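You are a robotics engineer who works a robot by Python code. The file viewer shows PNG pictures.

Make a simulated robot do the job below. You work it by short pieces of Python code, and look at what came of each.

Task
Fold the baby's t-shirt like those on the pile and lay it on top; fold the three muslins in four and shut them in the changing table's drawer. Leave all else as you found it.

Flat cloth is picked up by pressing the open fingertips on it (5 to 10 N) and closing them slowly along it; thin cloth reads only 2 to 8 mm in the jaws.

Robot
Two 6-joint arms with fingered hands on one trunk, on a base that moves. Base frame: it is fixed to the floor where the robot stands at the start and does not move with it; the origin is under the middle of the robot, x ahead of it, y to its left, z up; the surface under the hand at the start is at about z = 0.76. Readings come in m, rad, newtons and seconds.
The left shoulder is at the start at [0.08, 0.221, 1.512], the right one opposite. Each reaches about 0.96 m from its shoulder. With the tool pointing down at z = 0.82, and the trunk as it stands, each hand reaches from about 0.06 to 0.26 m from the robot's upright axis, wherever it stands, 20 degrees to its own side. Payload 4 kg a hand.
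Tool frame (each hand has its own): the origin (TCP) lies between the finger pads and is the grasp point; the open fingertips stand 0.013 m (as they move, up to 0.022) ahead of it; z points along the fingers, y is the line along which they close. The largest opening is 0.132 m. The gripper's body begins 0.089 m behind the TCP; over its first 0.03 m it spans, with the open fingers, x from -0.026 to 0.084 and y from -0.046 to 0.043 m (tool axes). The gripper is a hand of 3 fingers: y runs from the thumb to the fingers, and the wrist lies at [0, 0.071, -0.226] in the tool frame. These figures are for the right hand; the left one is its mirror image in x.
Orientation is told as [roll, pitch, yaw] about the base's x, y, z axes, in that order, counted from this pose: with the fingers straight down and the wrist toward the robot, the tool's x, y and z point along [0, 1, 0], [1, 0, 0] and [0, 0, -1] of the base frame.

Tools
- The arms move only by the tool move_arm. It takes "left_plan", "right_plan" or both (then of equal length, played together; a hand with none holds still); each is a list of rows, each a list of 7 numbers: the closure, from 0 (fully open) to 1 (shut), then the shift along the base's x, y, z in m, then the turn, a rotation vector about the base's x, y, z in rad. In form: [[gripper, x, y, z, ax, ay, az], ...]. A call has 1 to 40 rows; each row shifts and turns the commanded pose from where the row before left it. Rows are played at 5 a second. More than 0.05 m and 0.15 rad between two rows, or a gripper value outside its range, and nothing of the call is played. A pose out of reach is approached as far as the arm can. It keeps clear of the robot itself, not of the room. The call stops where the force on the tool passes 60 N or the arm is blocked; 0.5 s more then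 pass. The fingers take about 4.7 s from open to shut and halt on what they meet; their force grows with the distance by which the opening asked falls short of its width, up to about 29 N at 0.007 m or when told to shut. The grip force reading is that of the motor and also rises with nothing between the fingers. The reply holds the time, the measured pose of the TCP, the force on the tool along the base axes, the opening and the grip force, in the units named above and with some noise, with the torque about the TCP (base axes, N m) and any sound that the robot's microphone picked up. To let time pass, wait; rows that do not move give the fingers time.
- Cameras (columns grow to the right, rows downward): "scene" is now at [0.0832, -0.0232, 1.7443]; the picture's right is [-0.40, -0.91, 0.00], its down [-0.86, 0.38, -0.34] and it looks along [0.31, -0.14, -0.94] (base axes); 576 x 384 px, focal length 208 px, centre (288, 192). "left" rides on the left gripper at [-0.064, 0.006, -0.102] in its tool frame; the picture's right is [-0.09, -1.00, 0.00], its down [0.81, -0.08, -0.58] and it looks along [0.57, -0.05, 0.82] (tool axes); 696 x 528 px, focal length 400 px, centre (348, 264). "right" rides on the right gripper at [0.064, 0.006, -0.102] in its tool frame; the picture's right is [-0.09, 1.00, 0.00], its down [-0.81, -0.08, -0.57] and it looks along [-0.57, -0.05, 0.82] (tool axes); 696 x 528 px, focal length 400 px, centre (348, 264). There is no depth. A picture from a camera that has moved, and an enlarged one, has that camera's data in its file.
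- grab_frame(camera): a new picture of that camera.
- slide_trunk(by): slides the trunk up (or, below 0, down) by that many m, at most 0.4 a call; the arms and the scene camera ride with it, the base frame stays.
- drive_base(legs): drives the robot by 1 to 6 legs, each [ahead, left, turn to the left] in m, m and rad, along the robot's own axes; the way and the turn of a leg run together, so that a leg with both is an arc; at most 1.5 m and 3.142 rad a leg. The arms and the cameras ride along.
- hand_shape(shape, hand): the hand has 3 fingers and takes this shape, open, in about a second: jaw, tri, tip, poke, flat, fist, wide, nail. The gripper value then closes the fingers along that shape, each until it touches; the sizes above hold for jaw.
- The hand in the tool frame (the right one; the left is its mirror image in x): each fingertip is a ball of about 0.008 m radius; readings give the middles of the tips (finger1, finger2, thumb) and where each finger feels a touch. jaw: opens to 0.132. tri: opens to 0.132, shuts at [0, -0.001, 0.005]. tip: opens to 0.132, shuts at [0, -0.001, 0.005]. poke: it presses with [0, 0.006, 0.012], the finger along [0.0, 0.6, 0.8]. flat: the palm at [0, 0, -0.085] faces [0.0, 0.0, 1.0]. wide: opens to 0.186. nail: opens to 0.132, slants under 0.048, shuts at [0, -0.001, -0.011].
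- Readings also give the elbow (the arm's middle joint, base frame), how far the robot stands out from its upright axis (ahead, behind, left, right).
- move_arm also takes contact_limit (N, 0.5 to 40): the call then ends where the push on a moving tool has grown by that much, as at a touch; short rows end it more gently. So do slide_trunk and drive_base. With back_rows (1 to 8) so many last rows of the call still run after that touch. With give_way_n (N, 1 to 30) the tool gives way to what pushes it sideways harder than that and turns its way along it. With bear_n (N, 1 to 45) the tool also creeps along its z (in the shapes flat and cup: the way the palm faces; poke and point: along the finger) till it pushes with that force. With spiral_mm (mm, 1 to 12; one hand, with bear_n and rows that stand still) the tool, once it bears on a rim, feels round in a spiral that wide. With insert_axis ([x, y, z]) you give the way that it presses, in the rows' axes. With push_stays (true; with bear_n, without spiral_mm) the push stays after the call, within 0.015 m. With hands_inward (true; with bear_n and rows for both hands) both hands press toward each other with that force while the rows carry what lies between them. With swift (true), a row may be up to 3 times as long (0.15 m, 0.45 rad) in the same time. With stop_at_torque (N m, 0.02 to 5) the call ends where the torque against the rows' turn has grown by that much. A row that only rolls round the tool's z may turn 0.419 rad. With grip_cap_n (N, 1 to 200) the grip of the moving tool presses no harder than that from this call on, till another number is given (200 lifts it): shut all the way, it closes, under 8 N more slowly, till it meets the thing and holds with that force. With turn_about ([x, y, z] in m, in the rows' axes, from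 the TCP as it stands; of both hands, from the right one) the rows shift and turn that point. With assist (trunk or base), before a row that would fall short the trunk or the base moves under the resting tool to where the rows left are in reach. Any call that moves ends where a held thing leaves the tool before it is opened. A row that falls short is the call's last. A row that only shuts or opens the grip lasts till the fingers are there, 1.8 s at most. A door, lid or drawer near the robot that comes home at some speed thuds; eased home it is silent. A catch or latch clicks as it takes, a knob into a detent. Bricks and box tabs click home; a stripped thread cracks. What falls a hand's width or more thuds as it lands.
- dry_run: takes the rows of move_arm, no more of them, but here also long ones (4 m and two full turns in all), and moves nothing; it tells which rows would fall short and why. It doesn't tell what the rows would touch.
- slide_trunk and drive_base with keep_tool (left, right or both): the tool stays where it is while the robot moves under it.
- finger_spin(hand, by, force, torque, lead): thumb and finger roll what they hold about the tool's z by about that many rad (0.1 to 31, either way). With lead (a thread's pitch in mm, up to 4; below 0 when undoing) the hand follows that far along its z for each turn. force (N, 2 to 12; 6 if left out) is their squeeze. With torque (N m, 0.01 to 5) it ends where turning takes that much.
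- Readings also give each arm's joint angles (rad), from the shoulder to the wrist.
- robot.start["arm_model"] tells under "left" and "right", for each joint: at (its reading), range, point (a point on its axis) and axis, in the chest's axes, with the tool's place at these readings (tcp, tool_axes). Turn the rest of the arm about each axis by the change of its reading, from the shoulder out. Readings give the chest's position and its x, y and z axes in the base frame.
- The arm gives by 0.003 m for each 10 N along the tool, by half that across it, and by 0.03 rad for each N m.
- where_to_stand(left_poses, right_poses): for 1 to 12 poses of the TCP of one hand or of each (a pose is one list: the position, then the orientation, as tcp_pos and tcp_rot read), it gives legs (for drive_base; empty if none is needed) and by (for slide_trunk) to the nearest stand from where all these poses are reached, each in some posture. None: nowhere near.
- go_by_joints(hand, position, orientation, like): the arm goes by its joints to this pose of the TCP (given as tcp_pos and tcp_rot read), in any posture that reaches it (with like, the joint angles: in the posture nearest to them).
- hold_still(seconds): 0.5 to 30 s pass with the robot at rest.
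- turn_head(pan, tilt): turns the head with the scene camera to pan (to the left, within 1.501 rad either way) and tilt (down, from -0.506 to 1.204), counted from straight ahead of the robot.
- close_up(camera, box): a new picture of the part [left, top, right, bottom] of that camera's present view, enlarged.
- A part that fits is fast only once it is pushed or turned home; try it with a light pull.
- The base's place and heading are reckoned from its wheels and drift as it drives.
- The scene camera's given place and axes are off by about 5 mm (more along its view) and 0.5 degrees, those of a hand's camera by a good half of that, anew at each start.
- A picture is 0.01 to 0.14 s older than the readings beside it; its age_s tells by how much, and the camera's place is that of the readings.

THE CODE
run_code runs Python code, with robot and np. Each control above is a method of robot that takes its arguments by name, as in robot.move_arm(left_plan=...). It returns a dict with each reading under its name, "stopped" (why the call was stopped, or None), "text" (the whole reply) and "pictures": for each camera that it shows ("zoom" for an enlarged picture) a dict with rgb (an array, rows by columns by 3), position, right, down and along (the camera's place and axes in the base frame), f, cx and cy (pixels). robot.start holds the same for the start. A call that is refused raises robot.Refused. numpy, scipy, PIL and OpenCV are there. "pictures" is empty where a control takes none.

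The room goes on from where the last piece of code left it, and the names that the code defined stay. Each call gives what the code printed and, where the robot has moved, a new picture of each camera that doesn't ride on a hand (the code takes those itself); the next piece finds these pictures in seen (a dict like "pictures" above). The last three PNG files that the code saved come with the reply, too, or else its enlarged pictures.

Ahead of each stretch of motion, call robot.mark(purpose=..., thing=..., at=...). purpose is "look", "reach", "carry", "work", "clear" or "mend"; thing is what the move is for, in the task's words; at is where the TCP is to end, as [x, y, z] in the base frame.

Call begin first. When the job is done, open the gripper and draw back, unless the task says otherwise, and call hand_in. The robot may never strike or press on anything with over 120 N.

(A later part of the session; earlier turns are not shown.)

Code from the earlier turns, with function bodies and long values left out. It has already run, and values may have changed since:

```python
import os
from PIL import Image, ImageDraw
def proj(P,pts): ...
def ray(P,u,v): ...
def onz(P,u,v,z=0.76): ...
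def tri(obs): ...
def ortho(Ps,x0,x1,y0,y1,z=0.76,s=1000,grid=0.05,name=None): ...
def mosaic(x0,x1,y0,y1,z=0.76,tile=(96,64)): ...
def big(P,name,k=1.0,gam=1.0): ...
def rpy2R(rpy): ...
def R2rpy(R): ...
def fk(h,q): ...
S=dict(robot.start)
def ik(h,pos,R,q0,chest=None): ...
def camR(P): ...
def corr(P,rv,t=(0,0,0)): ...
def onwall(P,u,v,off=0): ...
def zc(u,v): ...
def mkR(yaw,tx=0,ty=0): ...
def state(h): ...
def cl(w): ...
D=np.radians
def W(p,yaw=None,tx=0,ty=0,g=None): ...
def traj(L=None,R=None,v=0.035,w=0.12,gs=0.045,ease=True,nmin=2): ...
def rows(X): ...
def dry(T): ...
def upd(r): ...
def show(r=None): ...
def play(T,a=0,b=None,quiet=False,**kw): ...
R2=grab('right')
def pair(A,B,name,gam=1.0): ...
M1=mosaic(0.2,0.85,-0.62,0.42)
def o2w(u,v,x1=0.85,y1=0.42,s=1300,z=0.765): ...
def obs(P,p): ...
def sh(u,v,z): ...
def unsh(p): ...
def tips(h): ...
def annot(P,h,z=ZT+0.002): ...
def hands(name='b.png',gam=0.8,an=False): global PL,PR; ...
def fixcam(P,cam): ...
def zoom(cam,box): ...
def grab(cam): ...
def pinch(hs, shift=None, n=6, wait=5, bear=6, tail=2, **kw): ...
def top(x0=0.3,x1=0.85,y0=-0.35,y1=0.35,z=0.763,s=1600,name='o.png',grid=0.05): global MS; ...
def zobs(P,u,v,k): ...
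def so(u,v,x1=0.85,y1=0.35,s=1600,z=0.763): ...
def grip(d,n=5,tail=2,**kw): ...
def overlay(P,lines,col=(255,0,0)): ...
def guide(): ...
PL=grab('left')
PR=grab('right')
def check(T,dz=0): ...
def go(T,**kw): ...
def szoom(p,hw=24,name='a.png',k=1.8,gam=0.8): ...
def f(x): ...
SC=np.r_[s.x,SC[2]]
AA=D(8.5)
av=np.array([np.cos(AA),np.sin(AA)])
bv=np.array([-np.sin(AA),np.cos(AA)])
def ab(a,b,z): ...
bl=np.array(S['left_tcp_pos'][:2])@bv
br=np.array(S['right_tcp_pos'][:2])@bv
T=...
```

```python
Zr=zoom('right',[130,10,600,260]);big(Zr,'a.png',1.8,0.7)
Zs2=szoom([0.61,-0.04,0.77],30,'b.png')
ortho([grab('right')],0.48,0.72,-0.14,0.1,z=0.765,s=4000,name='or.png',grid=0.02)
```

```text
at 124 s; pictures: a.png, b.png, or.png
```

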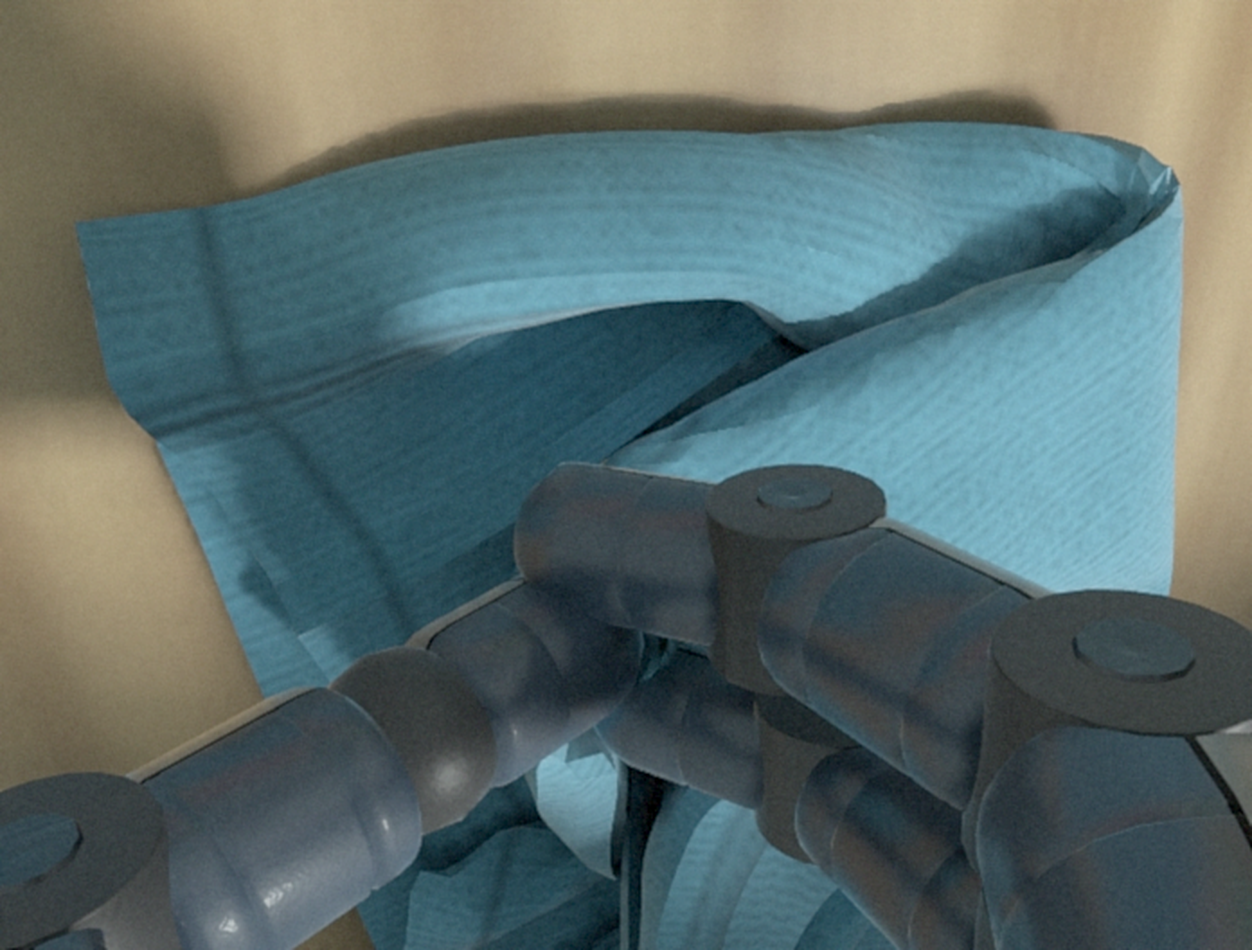

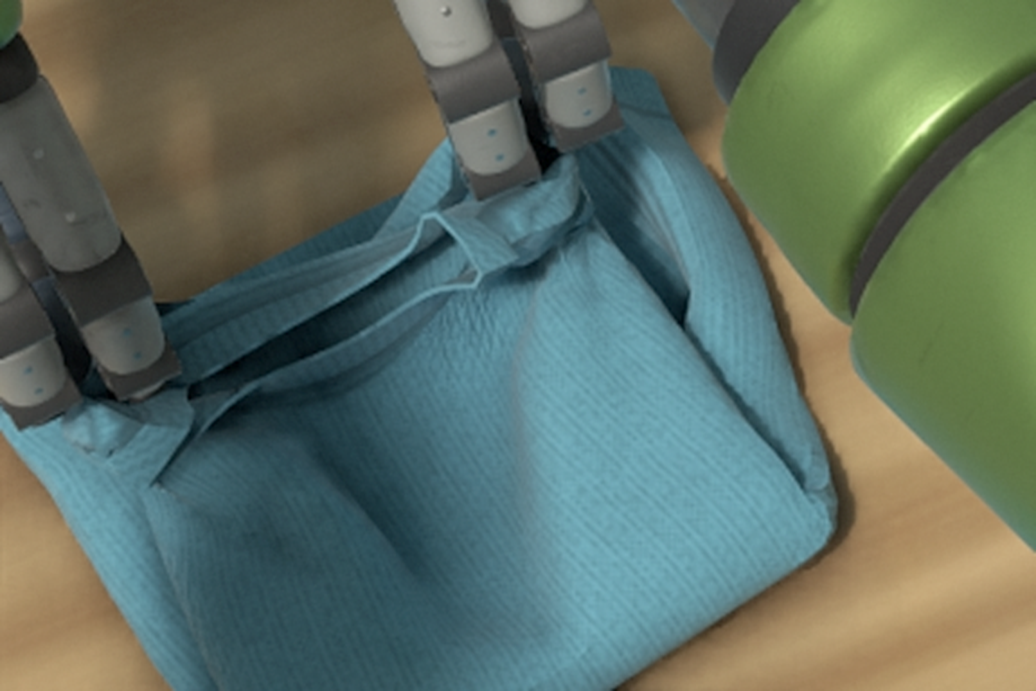

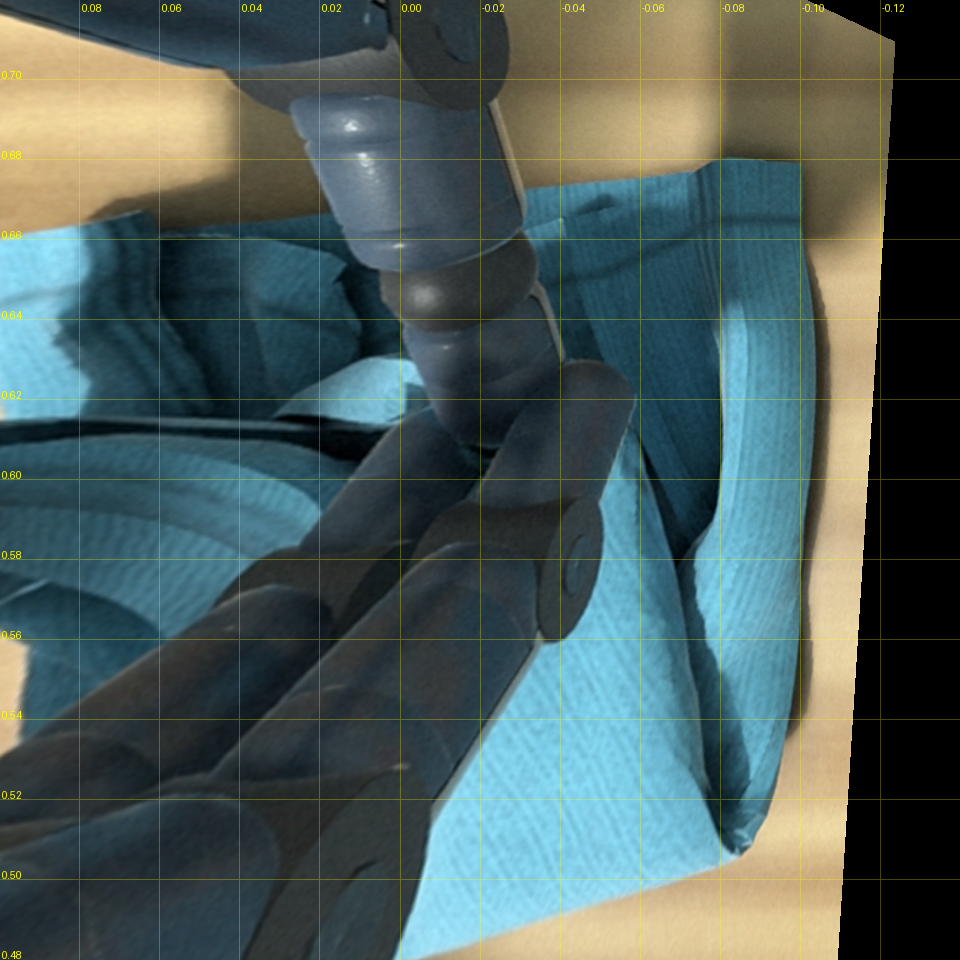

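```python
Zh=szoom([0.27,-0.12,0.70],30,'a.png',1.6,0.7)
# earlier head picture, with today's correction
Mold=[corr(corr(P,-np.array([0.005,-0.012,-0.005])),SC) for P in M1]
ortho(Mold,0.18,0.36,-0.3,0.1,z=0.70,s=2500,name='o1.png',grid=0.02)
Mn=mosaic(0.18,0.36,-0.3,0.1,0.70)
ortho(Mn,0.18,0.36,-0.3,0.1,z=0.70,s=2500,name='o2.png',grid=0.02)
Image.fromarray(np.vstack([np.array(Image.open('o1.png')),np.array(Image.open('o2.png'))])).save('o.png');os.remove('o1.png');os.remove('o2.png')
pair(R2,PR,'b.png')
```

```text
at 124 s; pictures: a.png, o.png, b.png
```

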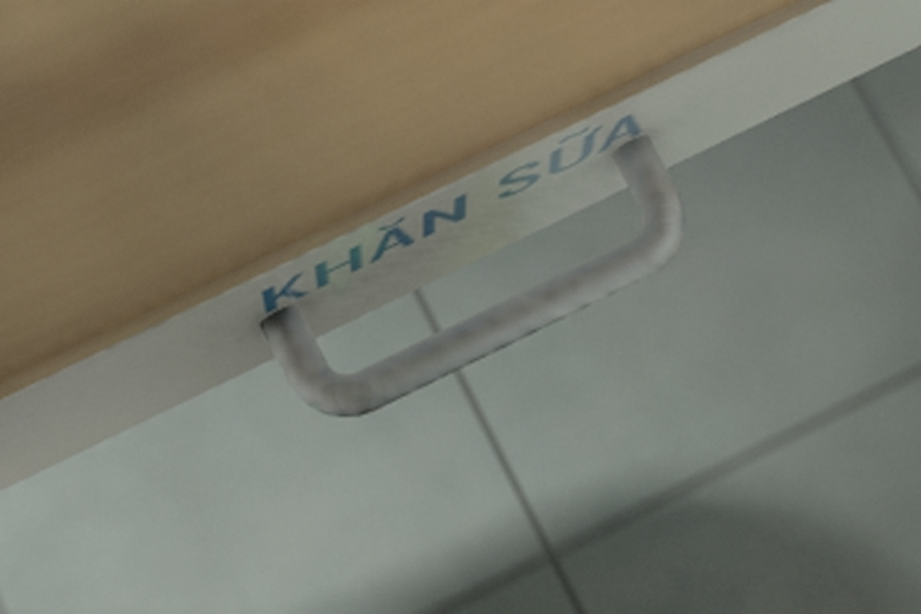

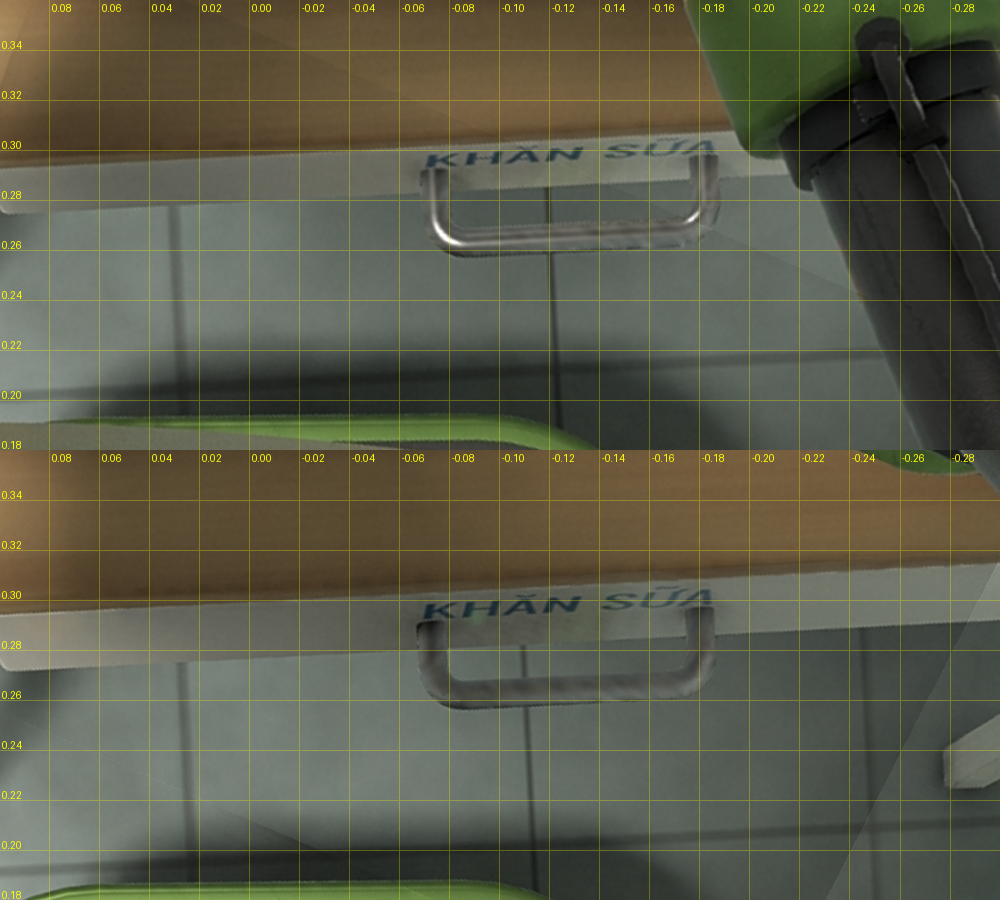

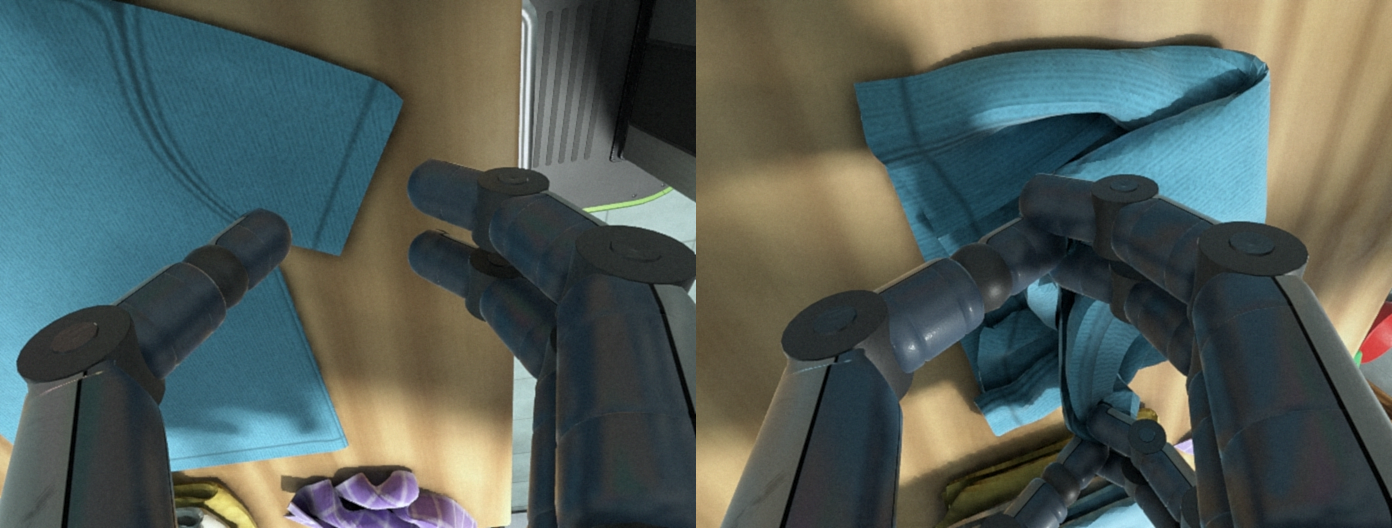

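```python
for tyE in (0,8,15):
  T=traj(L=[W((0.59,0.056,0.845),-173,ty=18),W((0.52,0.053,0.876),-174,ty=12),W((0.44,0.052,0.868),-176,ty=6),W((0.375,0.056,0.83),-178,ty=4),W((0.33,0.064,0.80),-180,ty=tyE*0.6),W((0.272,0.073,0.785),-180,ty=tyE)],
       R=[W((0.606,-0.063,0.845),182,ty=18),W((0.535,-0.066,0.876),182,ty=12),W((0.452,-0.067,0.868),181,ty=6),W((0.385,-0.063,0.83),180,ty=4),W((0.338,-0.055,0.80),180,ty=tyE*0.6),W((0.277,-0.046,0.785),180,ty=tyE)],v=0.028)
  check(T);dry(T)
```

```text
left rows 17 err 0.000@16 qmin [-0.89 -0.51  1.16 -0.54 -1.69 -2.74] qmax [-0.3   0.6   2.32 -0.18 -1.35 -2.26] dq 0.15 wrist x 0.20..0.64
right rows 17 err 0.000@16 qmin [-0.95 -0.44  1.08 -0.56 -1.65 -2.91] qmax [-0.27  0.64  2.28 -0.06 -1.38 -2.23] dq 0.17 wrist x 0.21..0.66
every row is in reach
left fingertips at the last pose, as now bent (base frame): [[0.271, 0.085, 0.783], [0.265, 0.061, 0.781], [0.273, 0.073, 0.786]]
right fingertips at the last pose, as now bent (base frame): [[0.275, -0.058, 0.784], [0.269, -0.034, 0.782], [0.28, -0.046, 0.786]]
left rows 17 err 0.000@15 qmin [-0.77 -0.44  1.16 -0.38 -1.69 -2.74] qmax [-0.3   0.6   2.3  -0.18 -1.43 -2.4 ] dq 0.15 wrist x 0.23..0.64
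right rows 17 err 0.000@15 qmin [-0.83 -0.37  1.08 -0.4  -1.65 -2.91] qmax [-0.27  0.64  2.26 -0.06 -1.42 -2.36] dq 0.17 wrist x 0.24..0.66
every row is in reach
left fingertips at the last pose, as now bent (base frame): [[0.271, 0.085, 0.783], [0.265, 0.061, 0.782], [0.274, 0.073, 0.786]]
right fingertips at the last pose, as now bent (base frame): [[0.274, -0.058, 0.785], [0.268, -0.034, 0.783], [0.28, -0.046, 0.786]]
left rows 17 err 0.000@3 qmin [-0.68 -0.37  1.16 -0.36 -1.69 -2.74] qmax [-0.3   0.6   2.27 -0.18 -1.49 -2.5 ] dq 0.15 wrist x 0.26..0.64
right rows 17 err 0.000@3 qmin [-0.75 -0.31  1.08 -0.33 -1.65 -2.91] qmax [-0.27  0.64  2.22 -0.06 -1.42 -2.44] dq 0.17 wrist x 0.27..0.66
every row is in reach
left fingertips at the last pose, as now bent (base frame): [[0.271, 0.085, 0.783], [0.265, 0.061, 0.783], [0.274, 0.073, 0.786]]
right fingertips at the last pose, as now bent (base frame): [[0.274, -0.058, 0.785], [0.268, -0.034, 0.784], [0.28, -0.046, 0.785]]
at 124 s; pictures: scene
```

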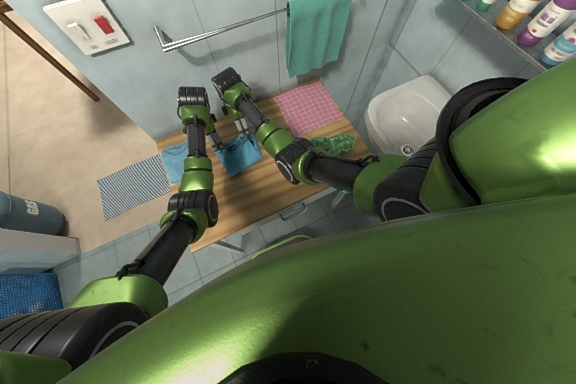

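```python
tyE=3
T=traj(L=[W((0.59,0.056,0.845),-173,ty=18),W((0.52,0.053,0.876),-174,ty=12),W((0.44,0.052,0.868),-176,ty=6),W((0.375,0.056,0.83),-178,ty=4),W((0.33,0.064,0.80),-180,ty=3),W((0.274,0.073,0.783),-180,ty=tyE)],
       R=[W((0.606,-0.063,0.845),182,ty=18),W((0.535,-0.066,0.876),182,ty=12),W((0.452,-0.067,0.868),181,ty=6),W((0.385,-0.064,0.83),180,ty=4),W((0.338,-0.057,0.80),180,ty=3),W((0.279,-0.048,0.783),180,ty=tyE)],v=0.026)
robot.mark(purpose='mend',thing="baby's t-shirt",at=[0.274,0.073,0.783])
r=go(T)
hands('a.png');top(0.2,0.72,-0.2,0.3)
```

```text
left rows 18 err 0.000@11 qmin [-0.83 -0.48  1.16 -0.47 -1.69 -2.74] qmax [-0.3   0.6   2.31 -0.18 -1.38 -2.32] dq 0.14 wrist x 0.22..0.64
right rows 18 err 0.000@12 qmin [-0.89 -0.42  1.08 -0.49 -1.65 -2.91] qmax [-0.27  0.64  2.27 -0.06 -1.41 -2.29] dq 0.16 wrist x 0.22..0.66
left [0.274 0.073 0.783] yaw -180.1 tilt 0.0 3.1 F [0.9, 0.1, -0.2] w 0.0035 gf 29.2 q [-0.83 -0.48  2.31 -0.47 -1.38 -2.33]
right [ 0.278 -0.048  0.784] yaw 179.9 tilt -0.1 3.0 F [0.4, -0.3, 0.0] w 0.007 gf 28.4 q [-0.9  -0.42  2.27 -0.5  -1.43 -2.28]
at 129 s; pictures: scene, a.png, o.png
```

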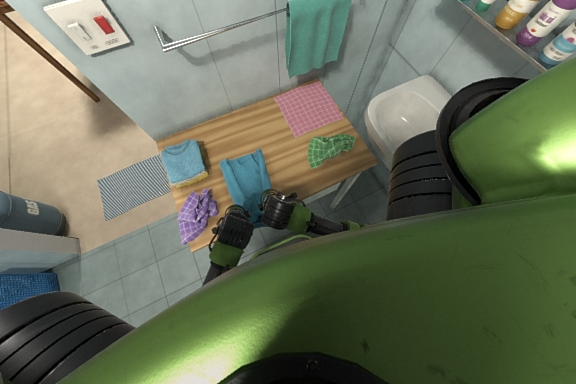

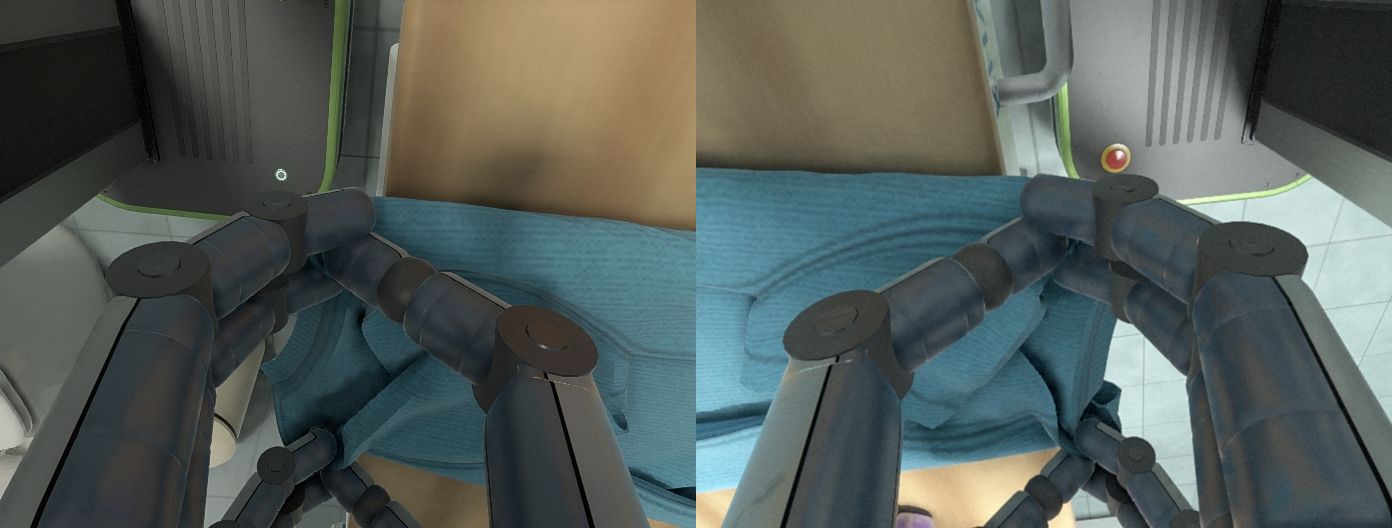

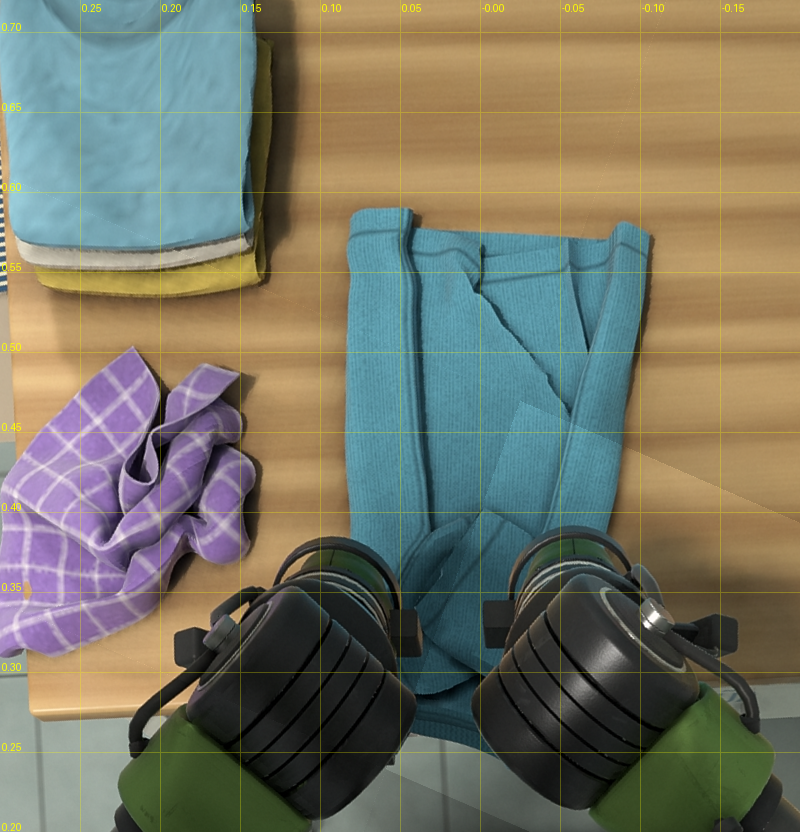

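```python
r=grip({'left':cl(0.016),'right':cl(0.018)},n=1,tail=0)
T=traj(L=[W((0.268,0.075,0.805),g=cl(0.022)),W((0.30,0.12,0.85),-178,g=cl(0.028)),W((0.40,0.17,0.865),-172,g=cl(0.03)),W((0.44,0.18,0.865),-172,g=cl(0.03))],
       R=[W((0.272,-0.05,0.805),g=cl(0.022)),W((0.33,-0.08,0.84),172,g=cl(0.022)),W((0.48,-0.10,0.83),135,g=cl(0.021)),W((0.553,-0.093,0.80),102,ty=-3,g=cl(0.021))],v=0.035,w=0.13)
r=go(T)
hands('a.png',an=True);top(0.2,0.72,-0.2,0.3)
ortho([PR],0.46,0.62,-0.14,0.06,z=0.765,s=4000,name='or.png',grid=0.02)
```

```text
left [0.274 0.072 0.783] yaw -180.1 tilt 0.0 3.1 F [0.7, 0.3, -0.1] w 0.0165 gf 0.1 q [-0.83 -0.48  2.31 -0.47 -1.38 -2.33]
right [ 0.278 -0.048  0.784] yaw 179.9 tilt -0.1 3.0 F [0.5, -0.1, -0.3] w 0.0162 gf 0.2 q [-0.9  -0.42  2.27 -0.5  -1.43 -2.28]
left rows 15 err 0.000@4 qmin [-0.89 -0.51  2.28 -0.53 -1.48 -2.88] qmax [-0.17 -0.13  2.5  -0.2  -1.38 -2.29] dq 0.16 wrist x 0.20..0.37
right rows 15 err 0.000@13 qmin [-0.95 -0.44  1.54 -0.74 -1.87 -2.42] qmax [-0.41  0.31  2.38 -0.49 -1.43 -1.57] dq 0.14 wrist x 0.20..0.53
left [0.441 0.18  0.865] yaw -172.2 tilt -0.1 -0.0 F [0.7, 0.0, 0.2] w 0.029 gf 0.0 q [-0.17 -0.14  2.29 -0.2  -1.48 -2.88]
right [ 0.554 -0.092  0.799] yaw 102.0 tilt -0.2 -3.1 F [-0.1, -0.4, -0.2] w 0.0197 gf 0.0 q [-0.42  0.31  1.54 -0.75 -1.88 -1.57]
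at 134 s; pictures: scene, a.png, o.png, or.png
```

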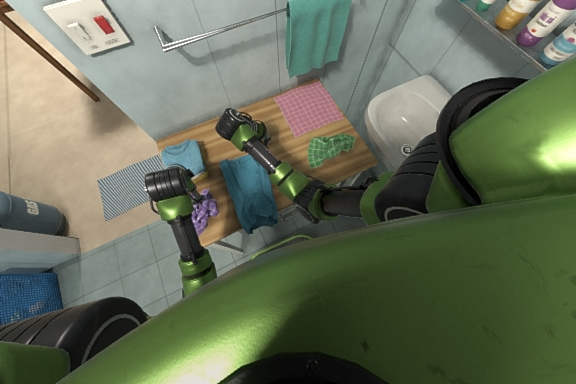

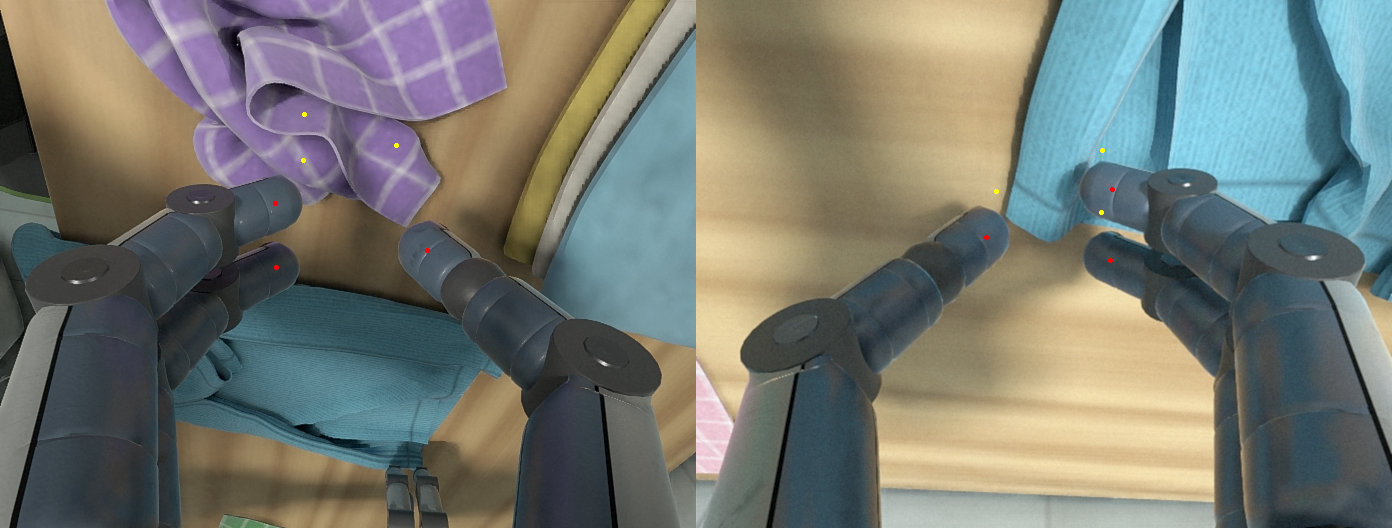

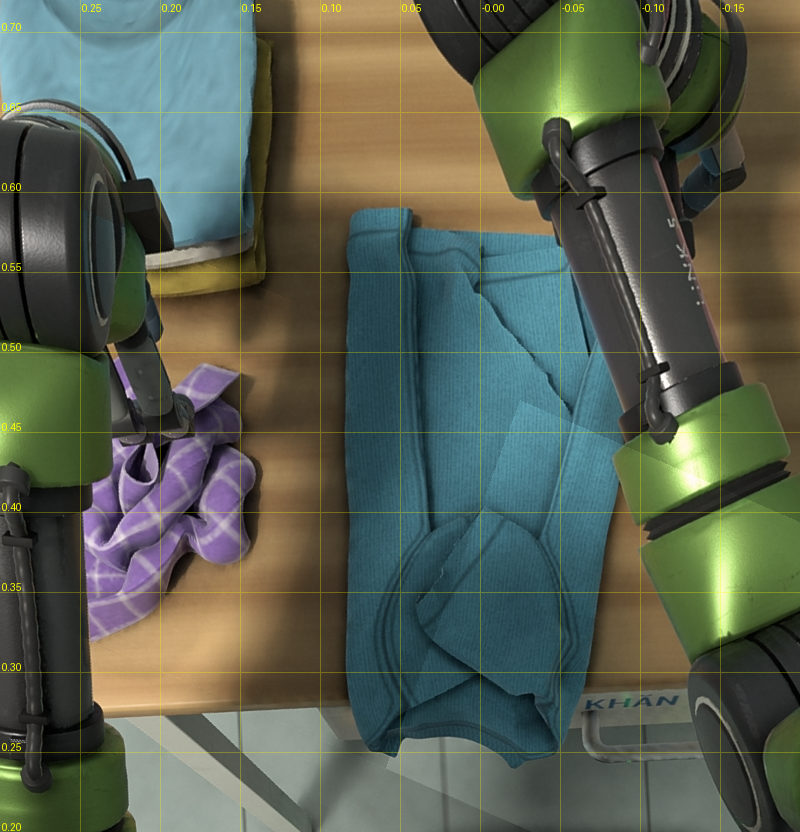

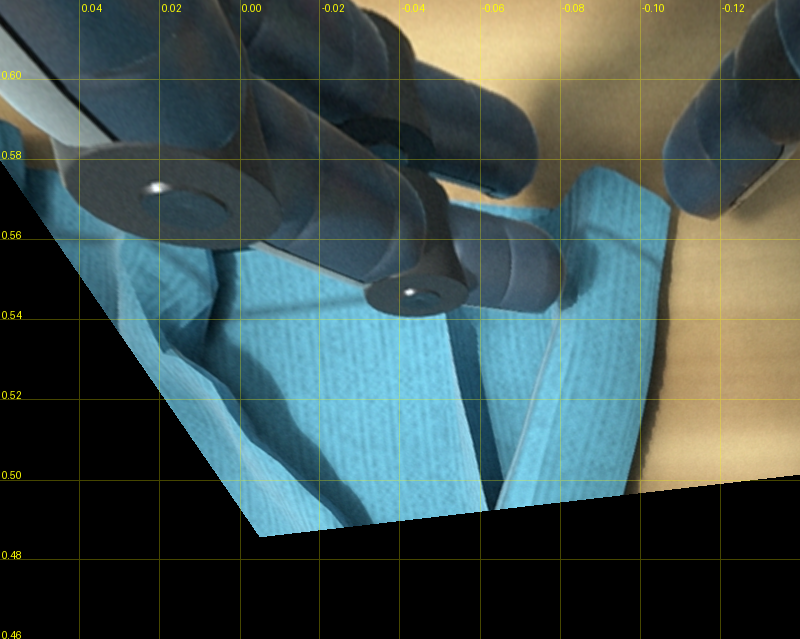

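```python
T=traj(R=[W((0.551,-0.094,0.786),100,ty=0,g=cl(0.021))],v=0.015,w=0.1)
r=go(T,quiet=True);print(tips('right'))
r=pinch(['right'],shift={'right':(0,0.012)},n=6,wait=5,tail=1)
hands('b.png')
y0=S['right_tcp_pos'][1]
T=traj(R=[W((0.551,y0,0.785)),W((0.551,-0.06,0.803),tx=-10,ty=-5),W((0.552,-0.035,0.80),tx=-22,ty=-8),W((0.553,-0.017,0.789),tx=-30,ty=-8)],v=0.014,w=0.09)
dry(T)
r=go(T)
hands('a.png')
```

```text
right rows 3 err 0.000@0 qmin [-0.41  0.31  1.47 -0.74 -1.89 -1.57] qmax [-0.4   0.33  1.54 -0.72 -1.87 -1.55] dq 0.02 wrist x 0.53..0.54
[[ 0.535 -0.077  0.78 ]
 [ 0.56  -0.073  0.781]
 [ 0.554 -0.114  0.781]]
left [0.44  0.18  0.865] yaw -172.2 tilt -0.1 -0.0 F [0.6, -0.3, 0.1] w 0.029 gf 0.1 q [-0.17 -0.14  2.29 -0.2  -1.48 -2.88]
right [ 0.551 -0.083  0.772] yaw 99.9 tilt 0.0 0.0 F [-0.3, -2.6, 4.6] w 0.0099 gf 29.3 q [-0.43  0.34  1.42 -0.71 -1.88 -1.5 ]
right hand would fall short: row 9, 10 (row 9: the arm would meet the other arm; short by 0.003 m and 0.017 rad; no clear posture reaches the last pose from here; it does with the base 0.0 m ahead and 0.1 to the left; it does with the tool turned by [0.262, 0.052, 0.017] rad about the base axes; with assist the robot looks for a place from which the rows are in reach)
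right fingertips at the last pose, as now bent (base frame): [[0.54, -0.014, 0.782], [0.564, -0.01, 0.783], [0.553, -0.019, 0.79]]
right rows 10 err 0.001@10 qmin [-0.71  0.34  0.88 -1.14 -2.01 -1.53] qmax [-0.42  0.58  1.46 -0.71 -1.87 -1.23] dq 0.13 wrist x 0.51..0.54
left [0.44  0.18  0.865] yaw -172.2 tilt -0.1 -0.0 F [0.3, 0.1, -0.5] w 0.029 gf 0.0 q [-0.17 -0.14  2.29 -0.2  -1.48 -2.88]
right [ 0.552 -0.023  0.792] yaw 100.1 tilt -27.0 -7.8 F [2.0, -1.8, 1.1] w 0.0072 gf 28.9 q [-0.7   0.53  1.01 -1.13 -2.01 -1.29]
NOTE ['right hand out of reach, approached as far as the arm can: row 9 (row 9: the arm would meet the other arm; short by 0.003 m and 0.017 rad)']
at 141 s; pictures: scene, b.png, a.png
```

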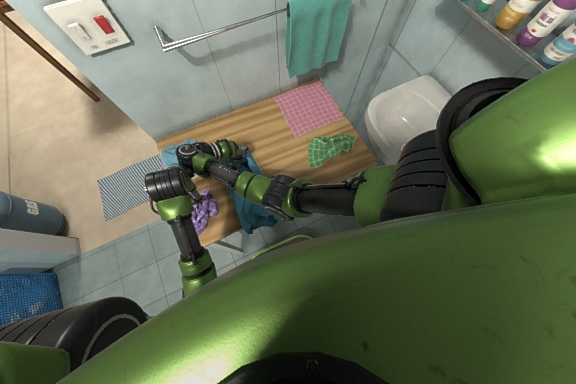

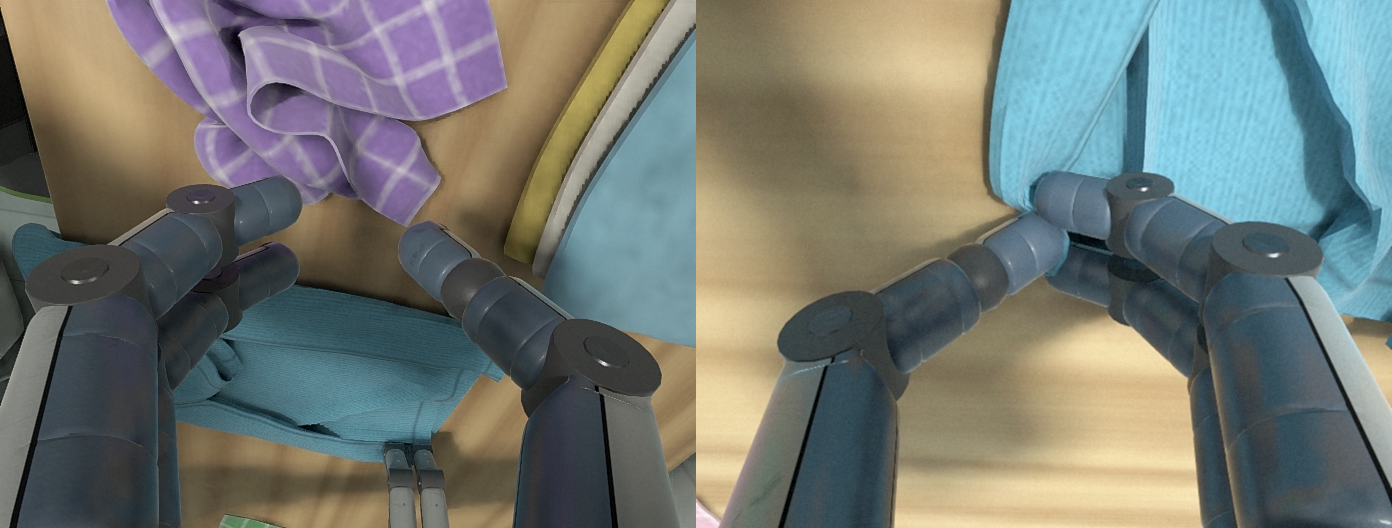

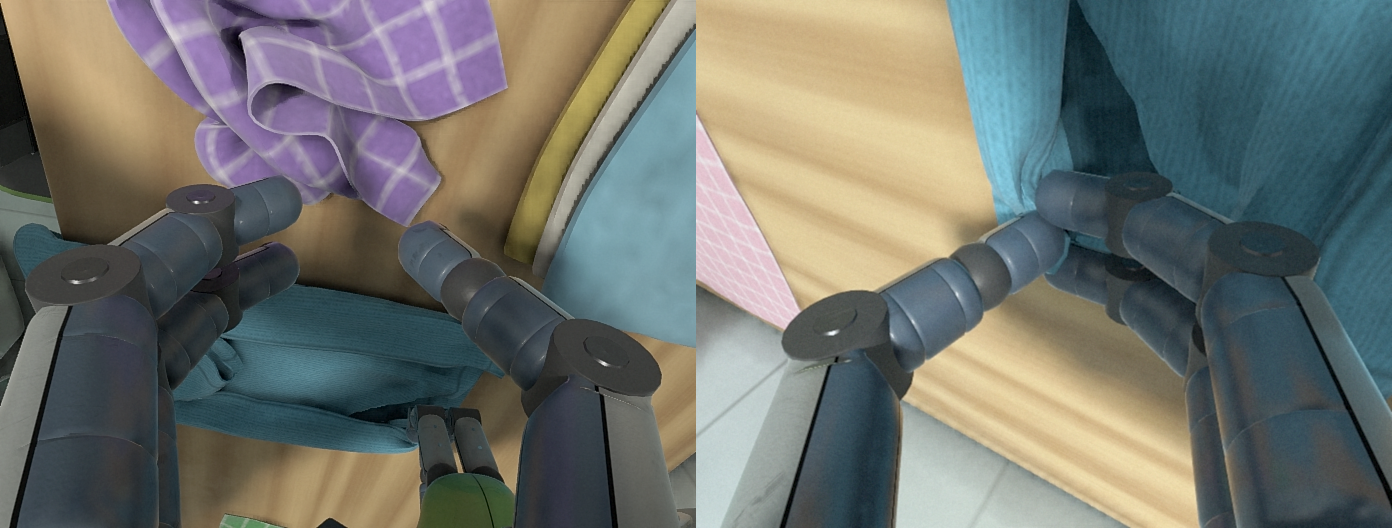

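```python
ortho([PR],0.40,0.62,-0.12,0.1,z=0.765,s=4000,name='or.png',grid=0.02)
big(zoom('left',[280,300,530,490]),'b.png',1.6,0.7)
big(zoom('right',[260,120,460,300]),'c.png',1.2,0.8)
```

```text
at 141 s; pictures: or.png, b.png, c.png
```

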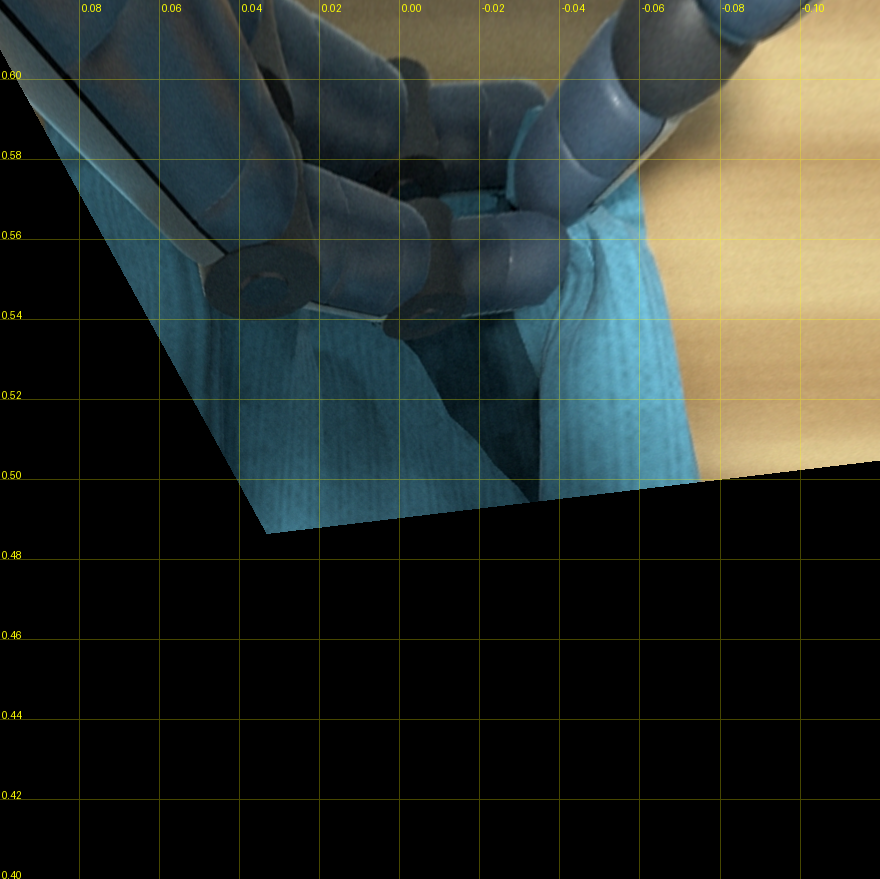

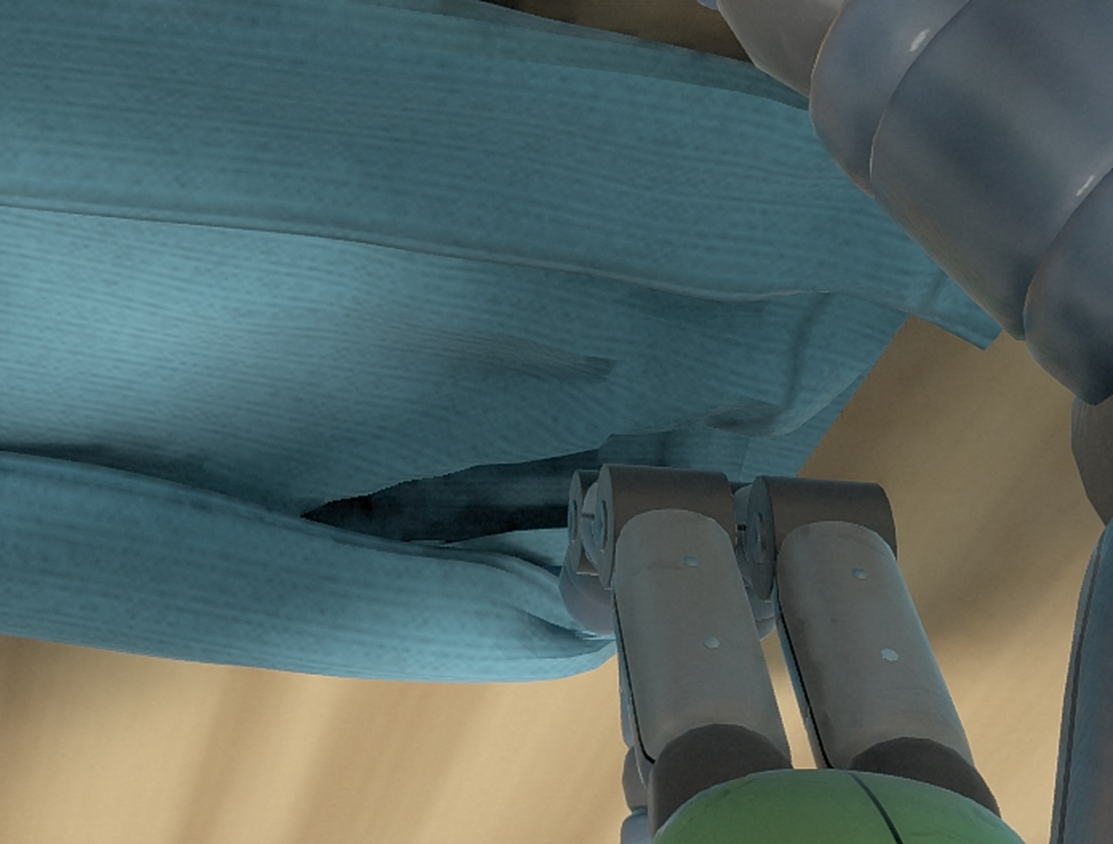

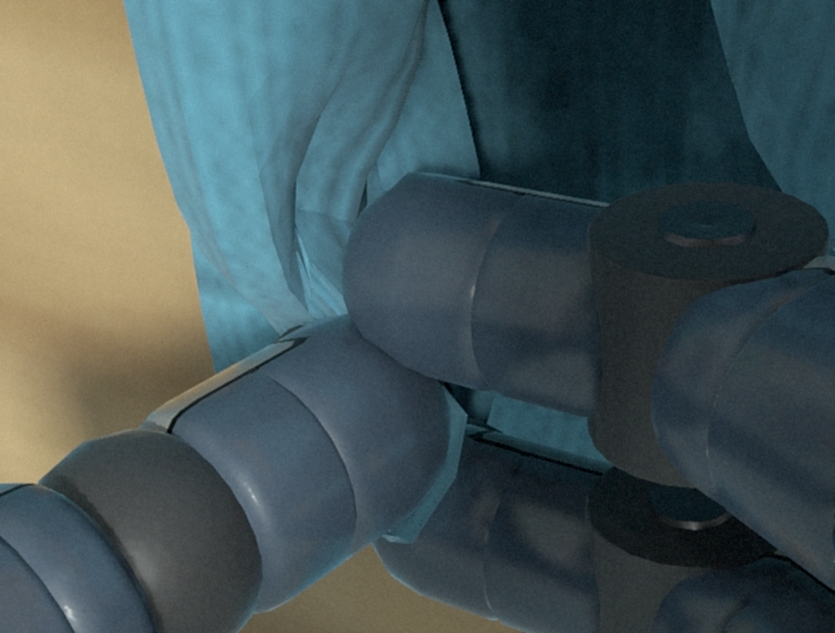

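```python
T=traj(R=[W((0.553,-0.014,0.785),100,tx=-18,ty=-4),W((0.553,-0.011,0.777),100,tx=-10,ty=-2)],v=0.008,w=0.08)
r=go(T)
r=grip({'right':cl(0.013)},n=1,tail=0)
T=traj(R=[W((0.553,-0.008,0.795),102,tx=-6,ty=-4,g=cl(0.016)),W((0.55,-0.025,0.82),120,tx=0,ty=-4,g=cl(0.024)),W((0.545,-0.06,0.825),178,g=cl(0.03))],v=0.02,w=0.13)
r=go(T)
hands('a.png');top(0.2,0.72,-0.2,0.3)
```

```text
right rows 6 err 0.000@0 qmin [-0.69  0.49  1.   -1.12 -2.   -1.34] qmax [-0.61  0.53  1.16 -0.85 -1.95 -1.29] dq 0.07 wrist x 0.51..0.53
left [0.44  0.18  0.865] yaw -172.2 tilt -0.1 -0.0 F [0.4, 0.2, -0.3] w 0.029 gf 0.1 q [-0.17 -0.14  2.29 -0.2  -1.48 -2.88]
right [ 0.553 -0.011  0.777] yaw 99.9 tilt -10.3 -2.0 F [1.8, -1.3, 1.6] w 0.0072 gf 29.2 q [-0.61  0.49  1.16 -0.85 -1.96 -1.34]
left [0.44  0.18  0.865] yaw -172.2 tilt -0.1 -0.0 F [0.2, 0.3, -0.1] w 0.029 gf 0.0 q [-0.17 -0.14  2.29 -0.2  -1.48 -2.88]
right [ 0.553 -0.011  0.778] yaw 99.8 tilt -10.2 -1.9 F [1.4, -1.7, 3.4] w 0.0133 gf 0.1 q [-0.61  0.49  1.16 -0.85 -1.96 -1.34]
right rows 14 err 0.000@14 qmin [-0.61  0.16  1.15 -0.85 -1.95 -2.74] qmax [-0.39  0.49  1.82 -0.27 -1.34 -1.34] dq 0.14 wrist x 0.47..0.53
left [0.44  0.181 0.865] yaw -172.2 tilt -0.1 -0.0 F [0.2, 0.2, 0.0] w 0.029 gf 0.1 q [-0.17 -0.14  2.29 -0.2  -1.48 -2.88]
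right [ 0.545 -0.059  0.824] yaw 178.0 tilt 0.3 -0.0 F [-0.6, 0.3, 0.2] w 0.0273 gf 0.1 q [-0.39  0.16  1.82 -0.27 -1.34 -2.74]
at 148 s; pictures: scene, a.png, o.png
```

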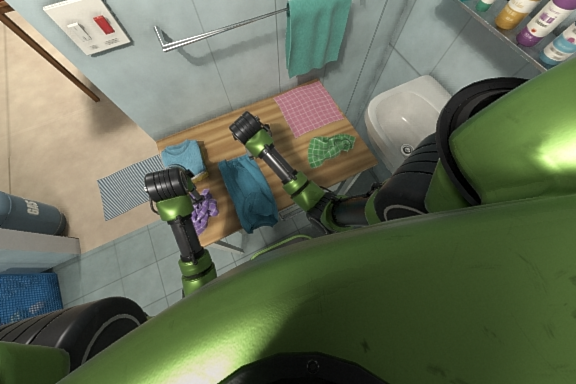

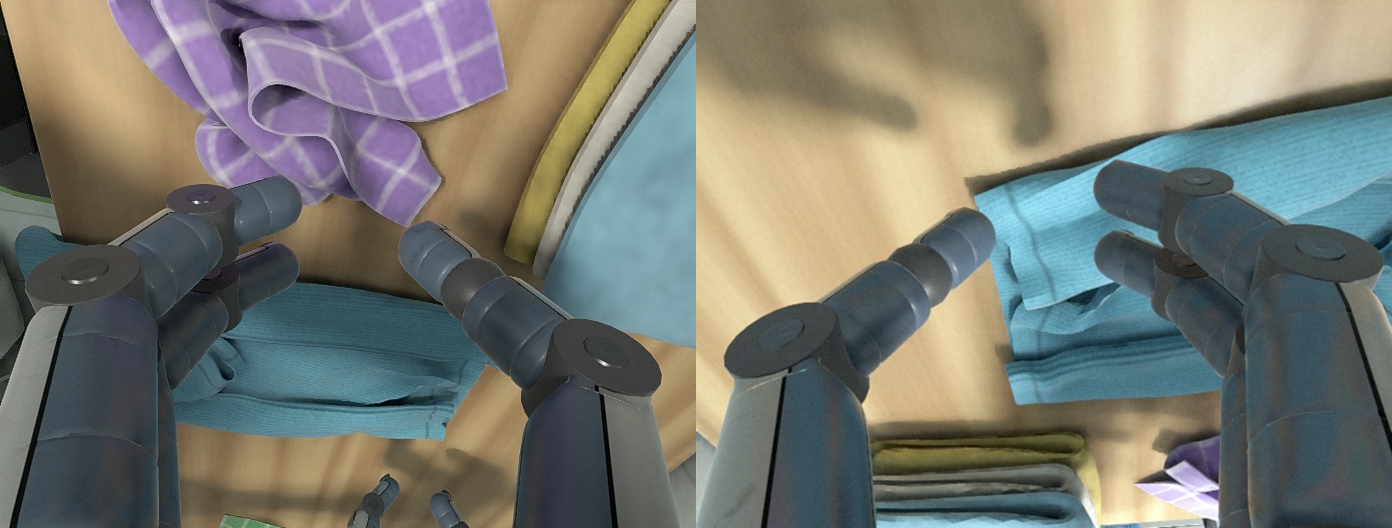

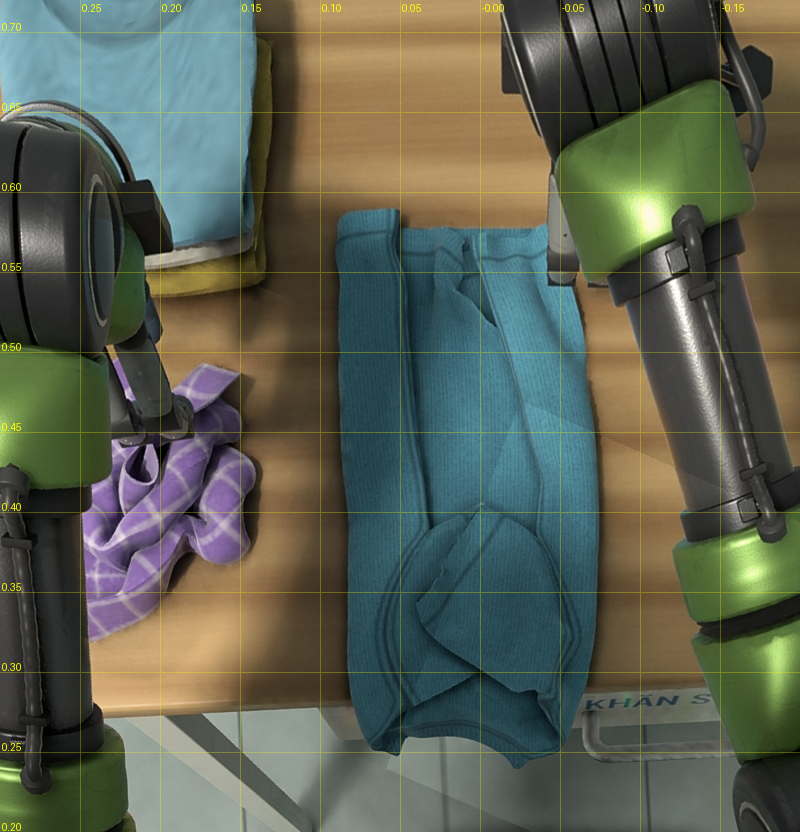

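```python
robot.mark(purpose='reach',thing="baby's t-shirt",at=[0.556,0.074,0.775])
T=traj(L=[W((0.49,0.10,0.85),-176),W((0.555,0.074,0.802),-180,g=cl(0.028))],R=[W((0.55,-0.05,0.818),179),W((0.555,-0.043,0.802),180,g=cl(0.028))],v=0.025,w=0.12)
r=go(T)
hands('a.png',an=True)
ortho([PL],0.48,0.62,-0.08,0.12,z=0.764,s=4000,name='ol.png',grid=0.02)
ortho([PR],0.48,0.62,-0.08,0.12,z=0.764,s=4000,name='or.png',grid=0.02)
def hcat(a,b,o):
    Image.fromarray(np.hstack([np.array(Image.open(a)),np.array(Image.open(b))])).save(o)
    for n in (a,b):
        if n!=o: os.remove(n)
hcat('ol.png','or.png','ol.png')
```

```text
left rows 10 err 0.000@0 qmin [-0.37 -0.13  1.76 -0.27 -1.48 -2.88] qmax [-0.17  0.16  2.28 -0.19 -1.26 -2.77] dq 0.09 wrist x 0.37..0.48
right rows 10 err 0.000@8 qmin [-0.41  0.16  1.72 -0.27 -1.33 -2.74] qmax [-0.39  0.19  1.82 -0.27 -1.26 -2.73] dq 0.02 wrist x 0.47..0.48
left [0.555 0.073 0.802] yaw -179.7 tilt 0.1 0.0 F [0.8, 0.4, -0.2] w 0.0275 gf 0.1 q [-0.35  0.15  1.76 -0.24 -1.26 -2.79]
right [ 0.555 -0.043  0.802] yaw 180.0 tilt -0.1 0.1 F [0.1, -0.4, 0.7] w 0.0261 gf 0.0 q [-0.42  0.18  1.73 -0.28 -1.27 -2.73]
at 150 s; pictures: scene, a.png, ol.png
```

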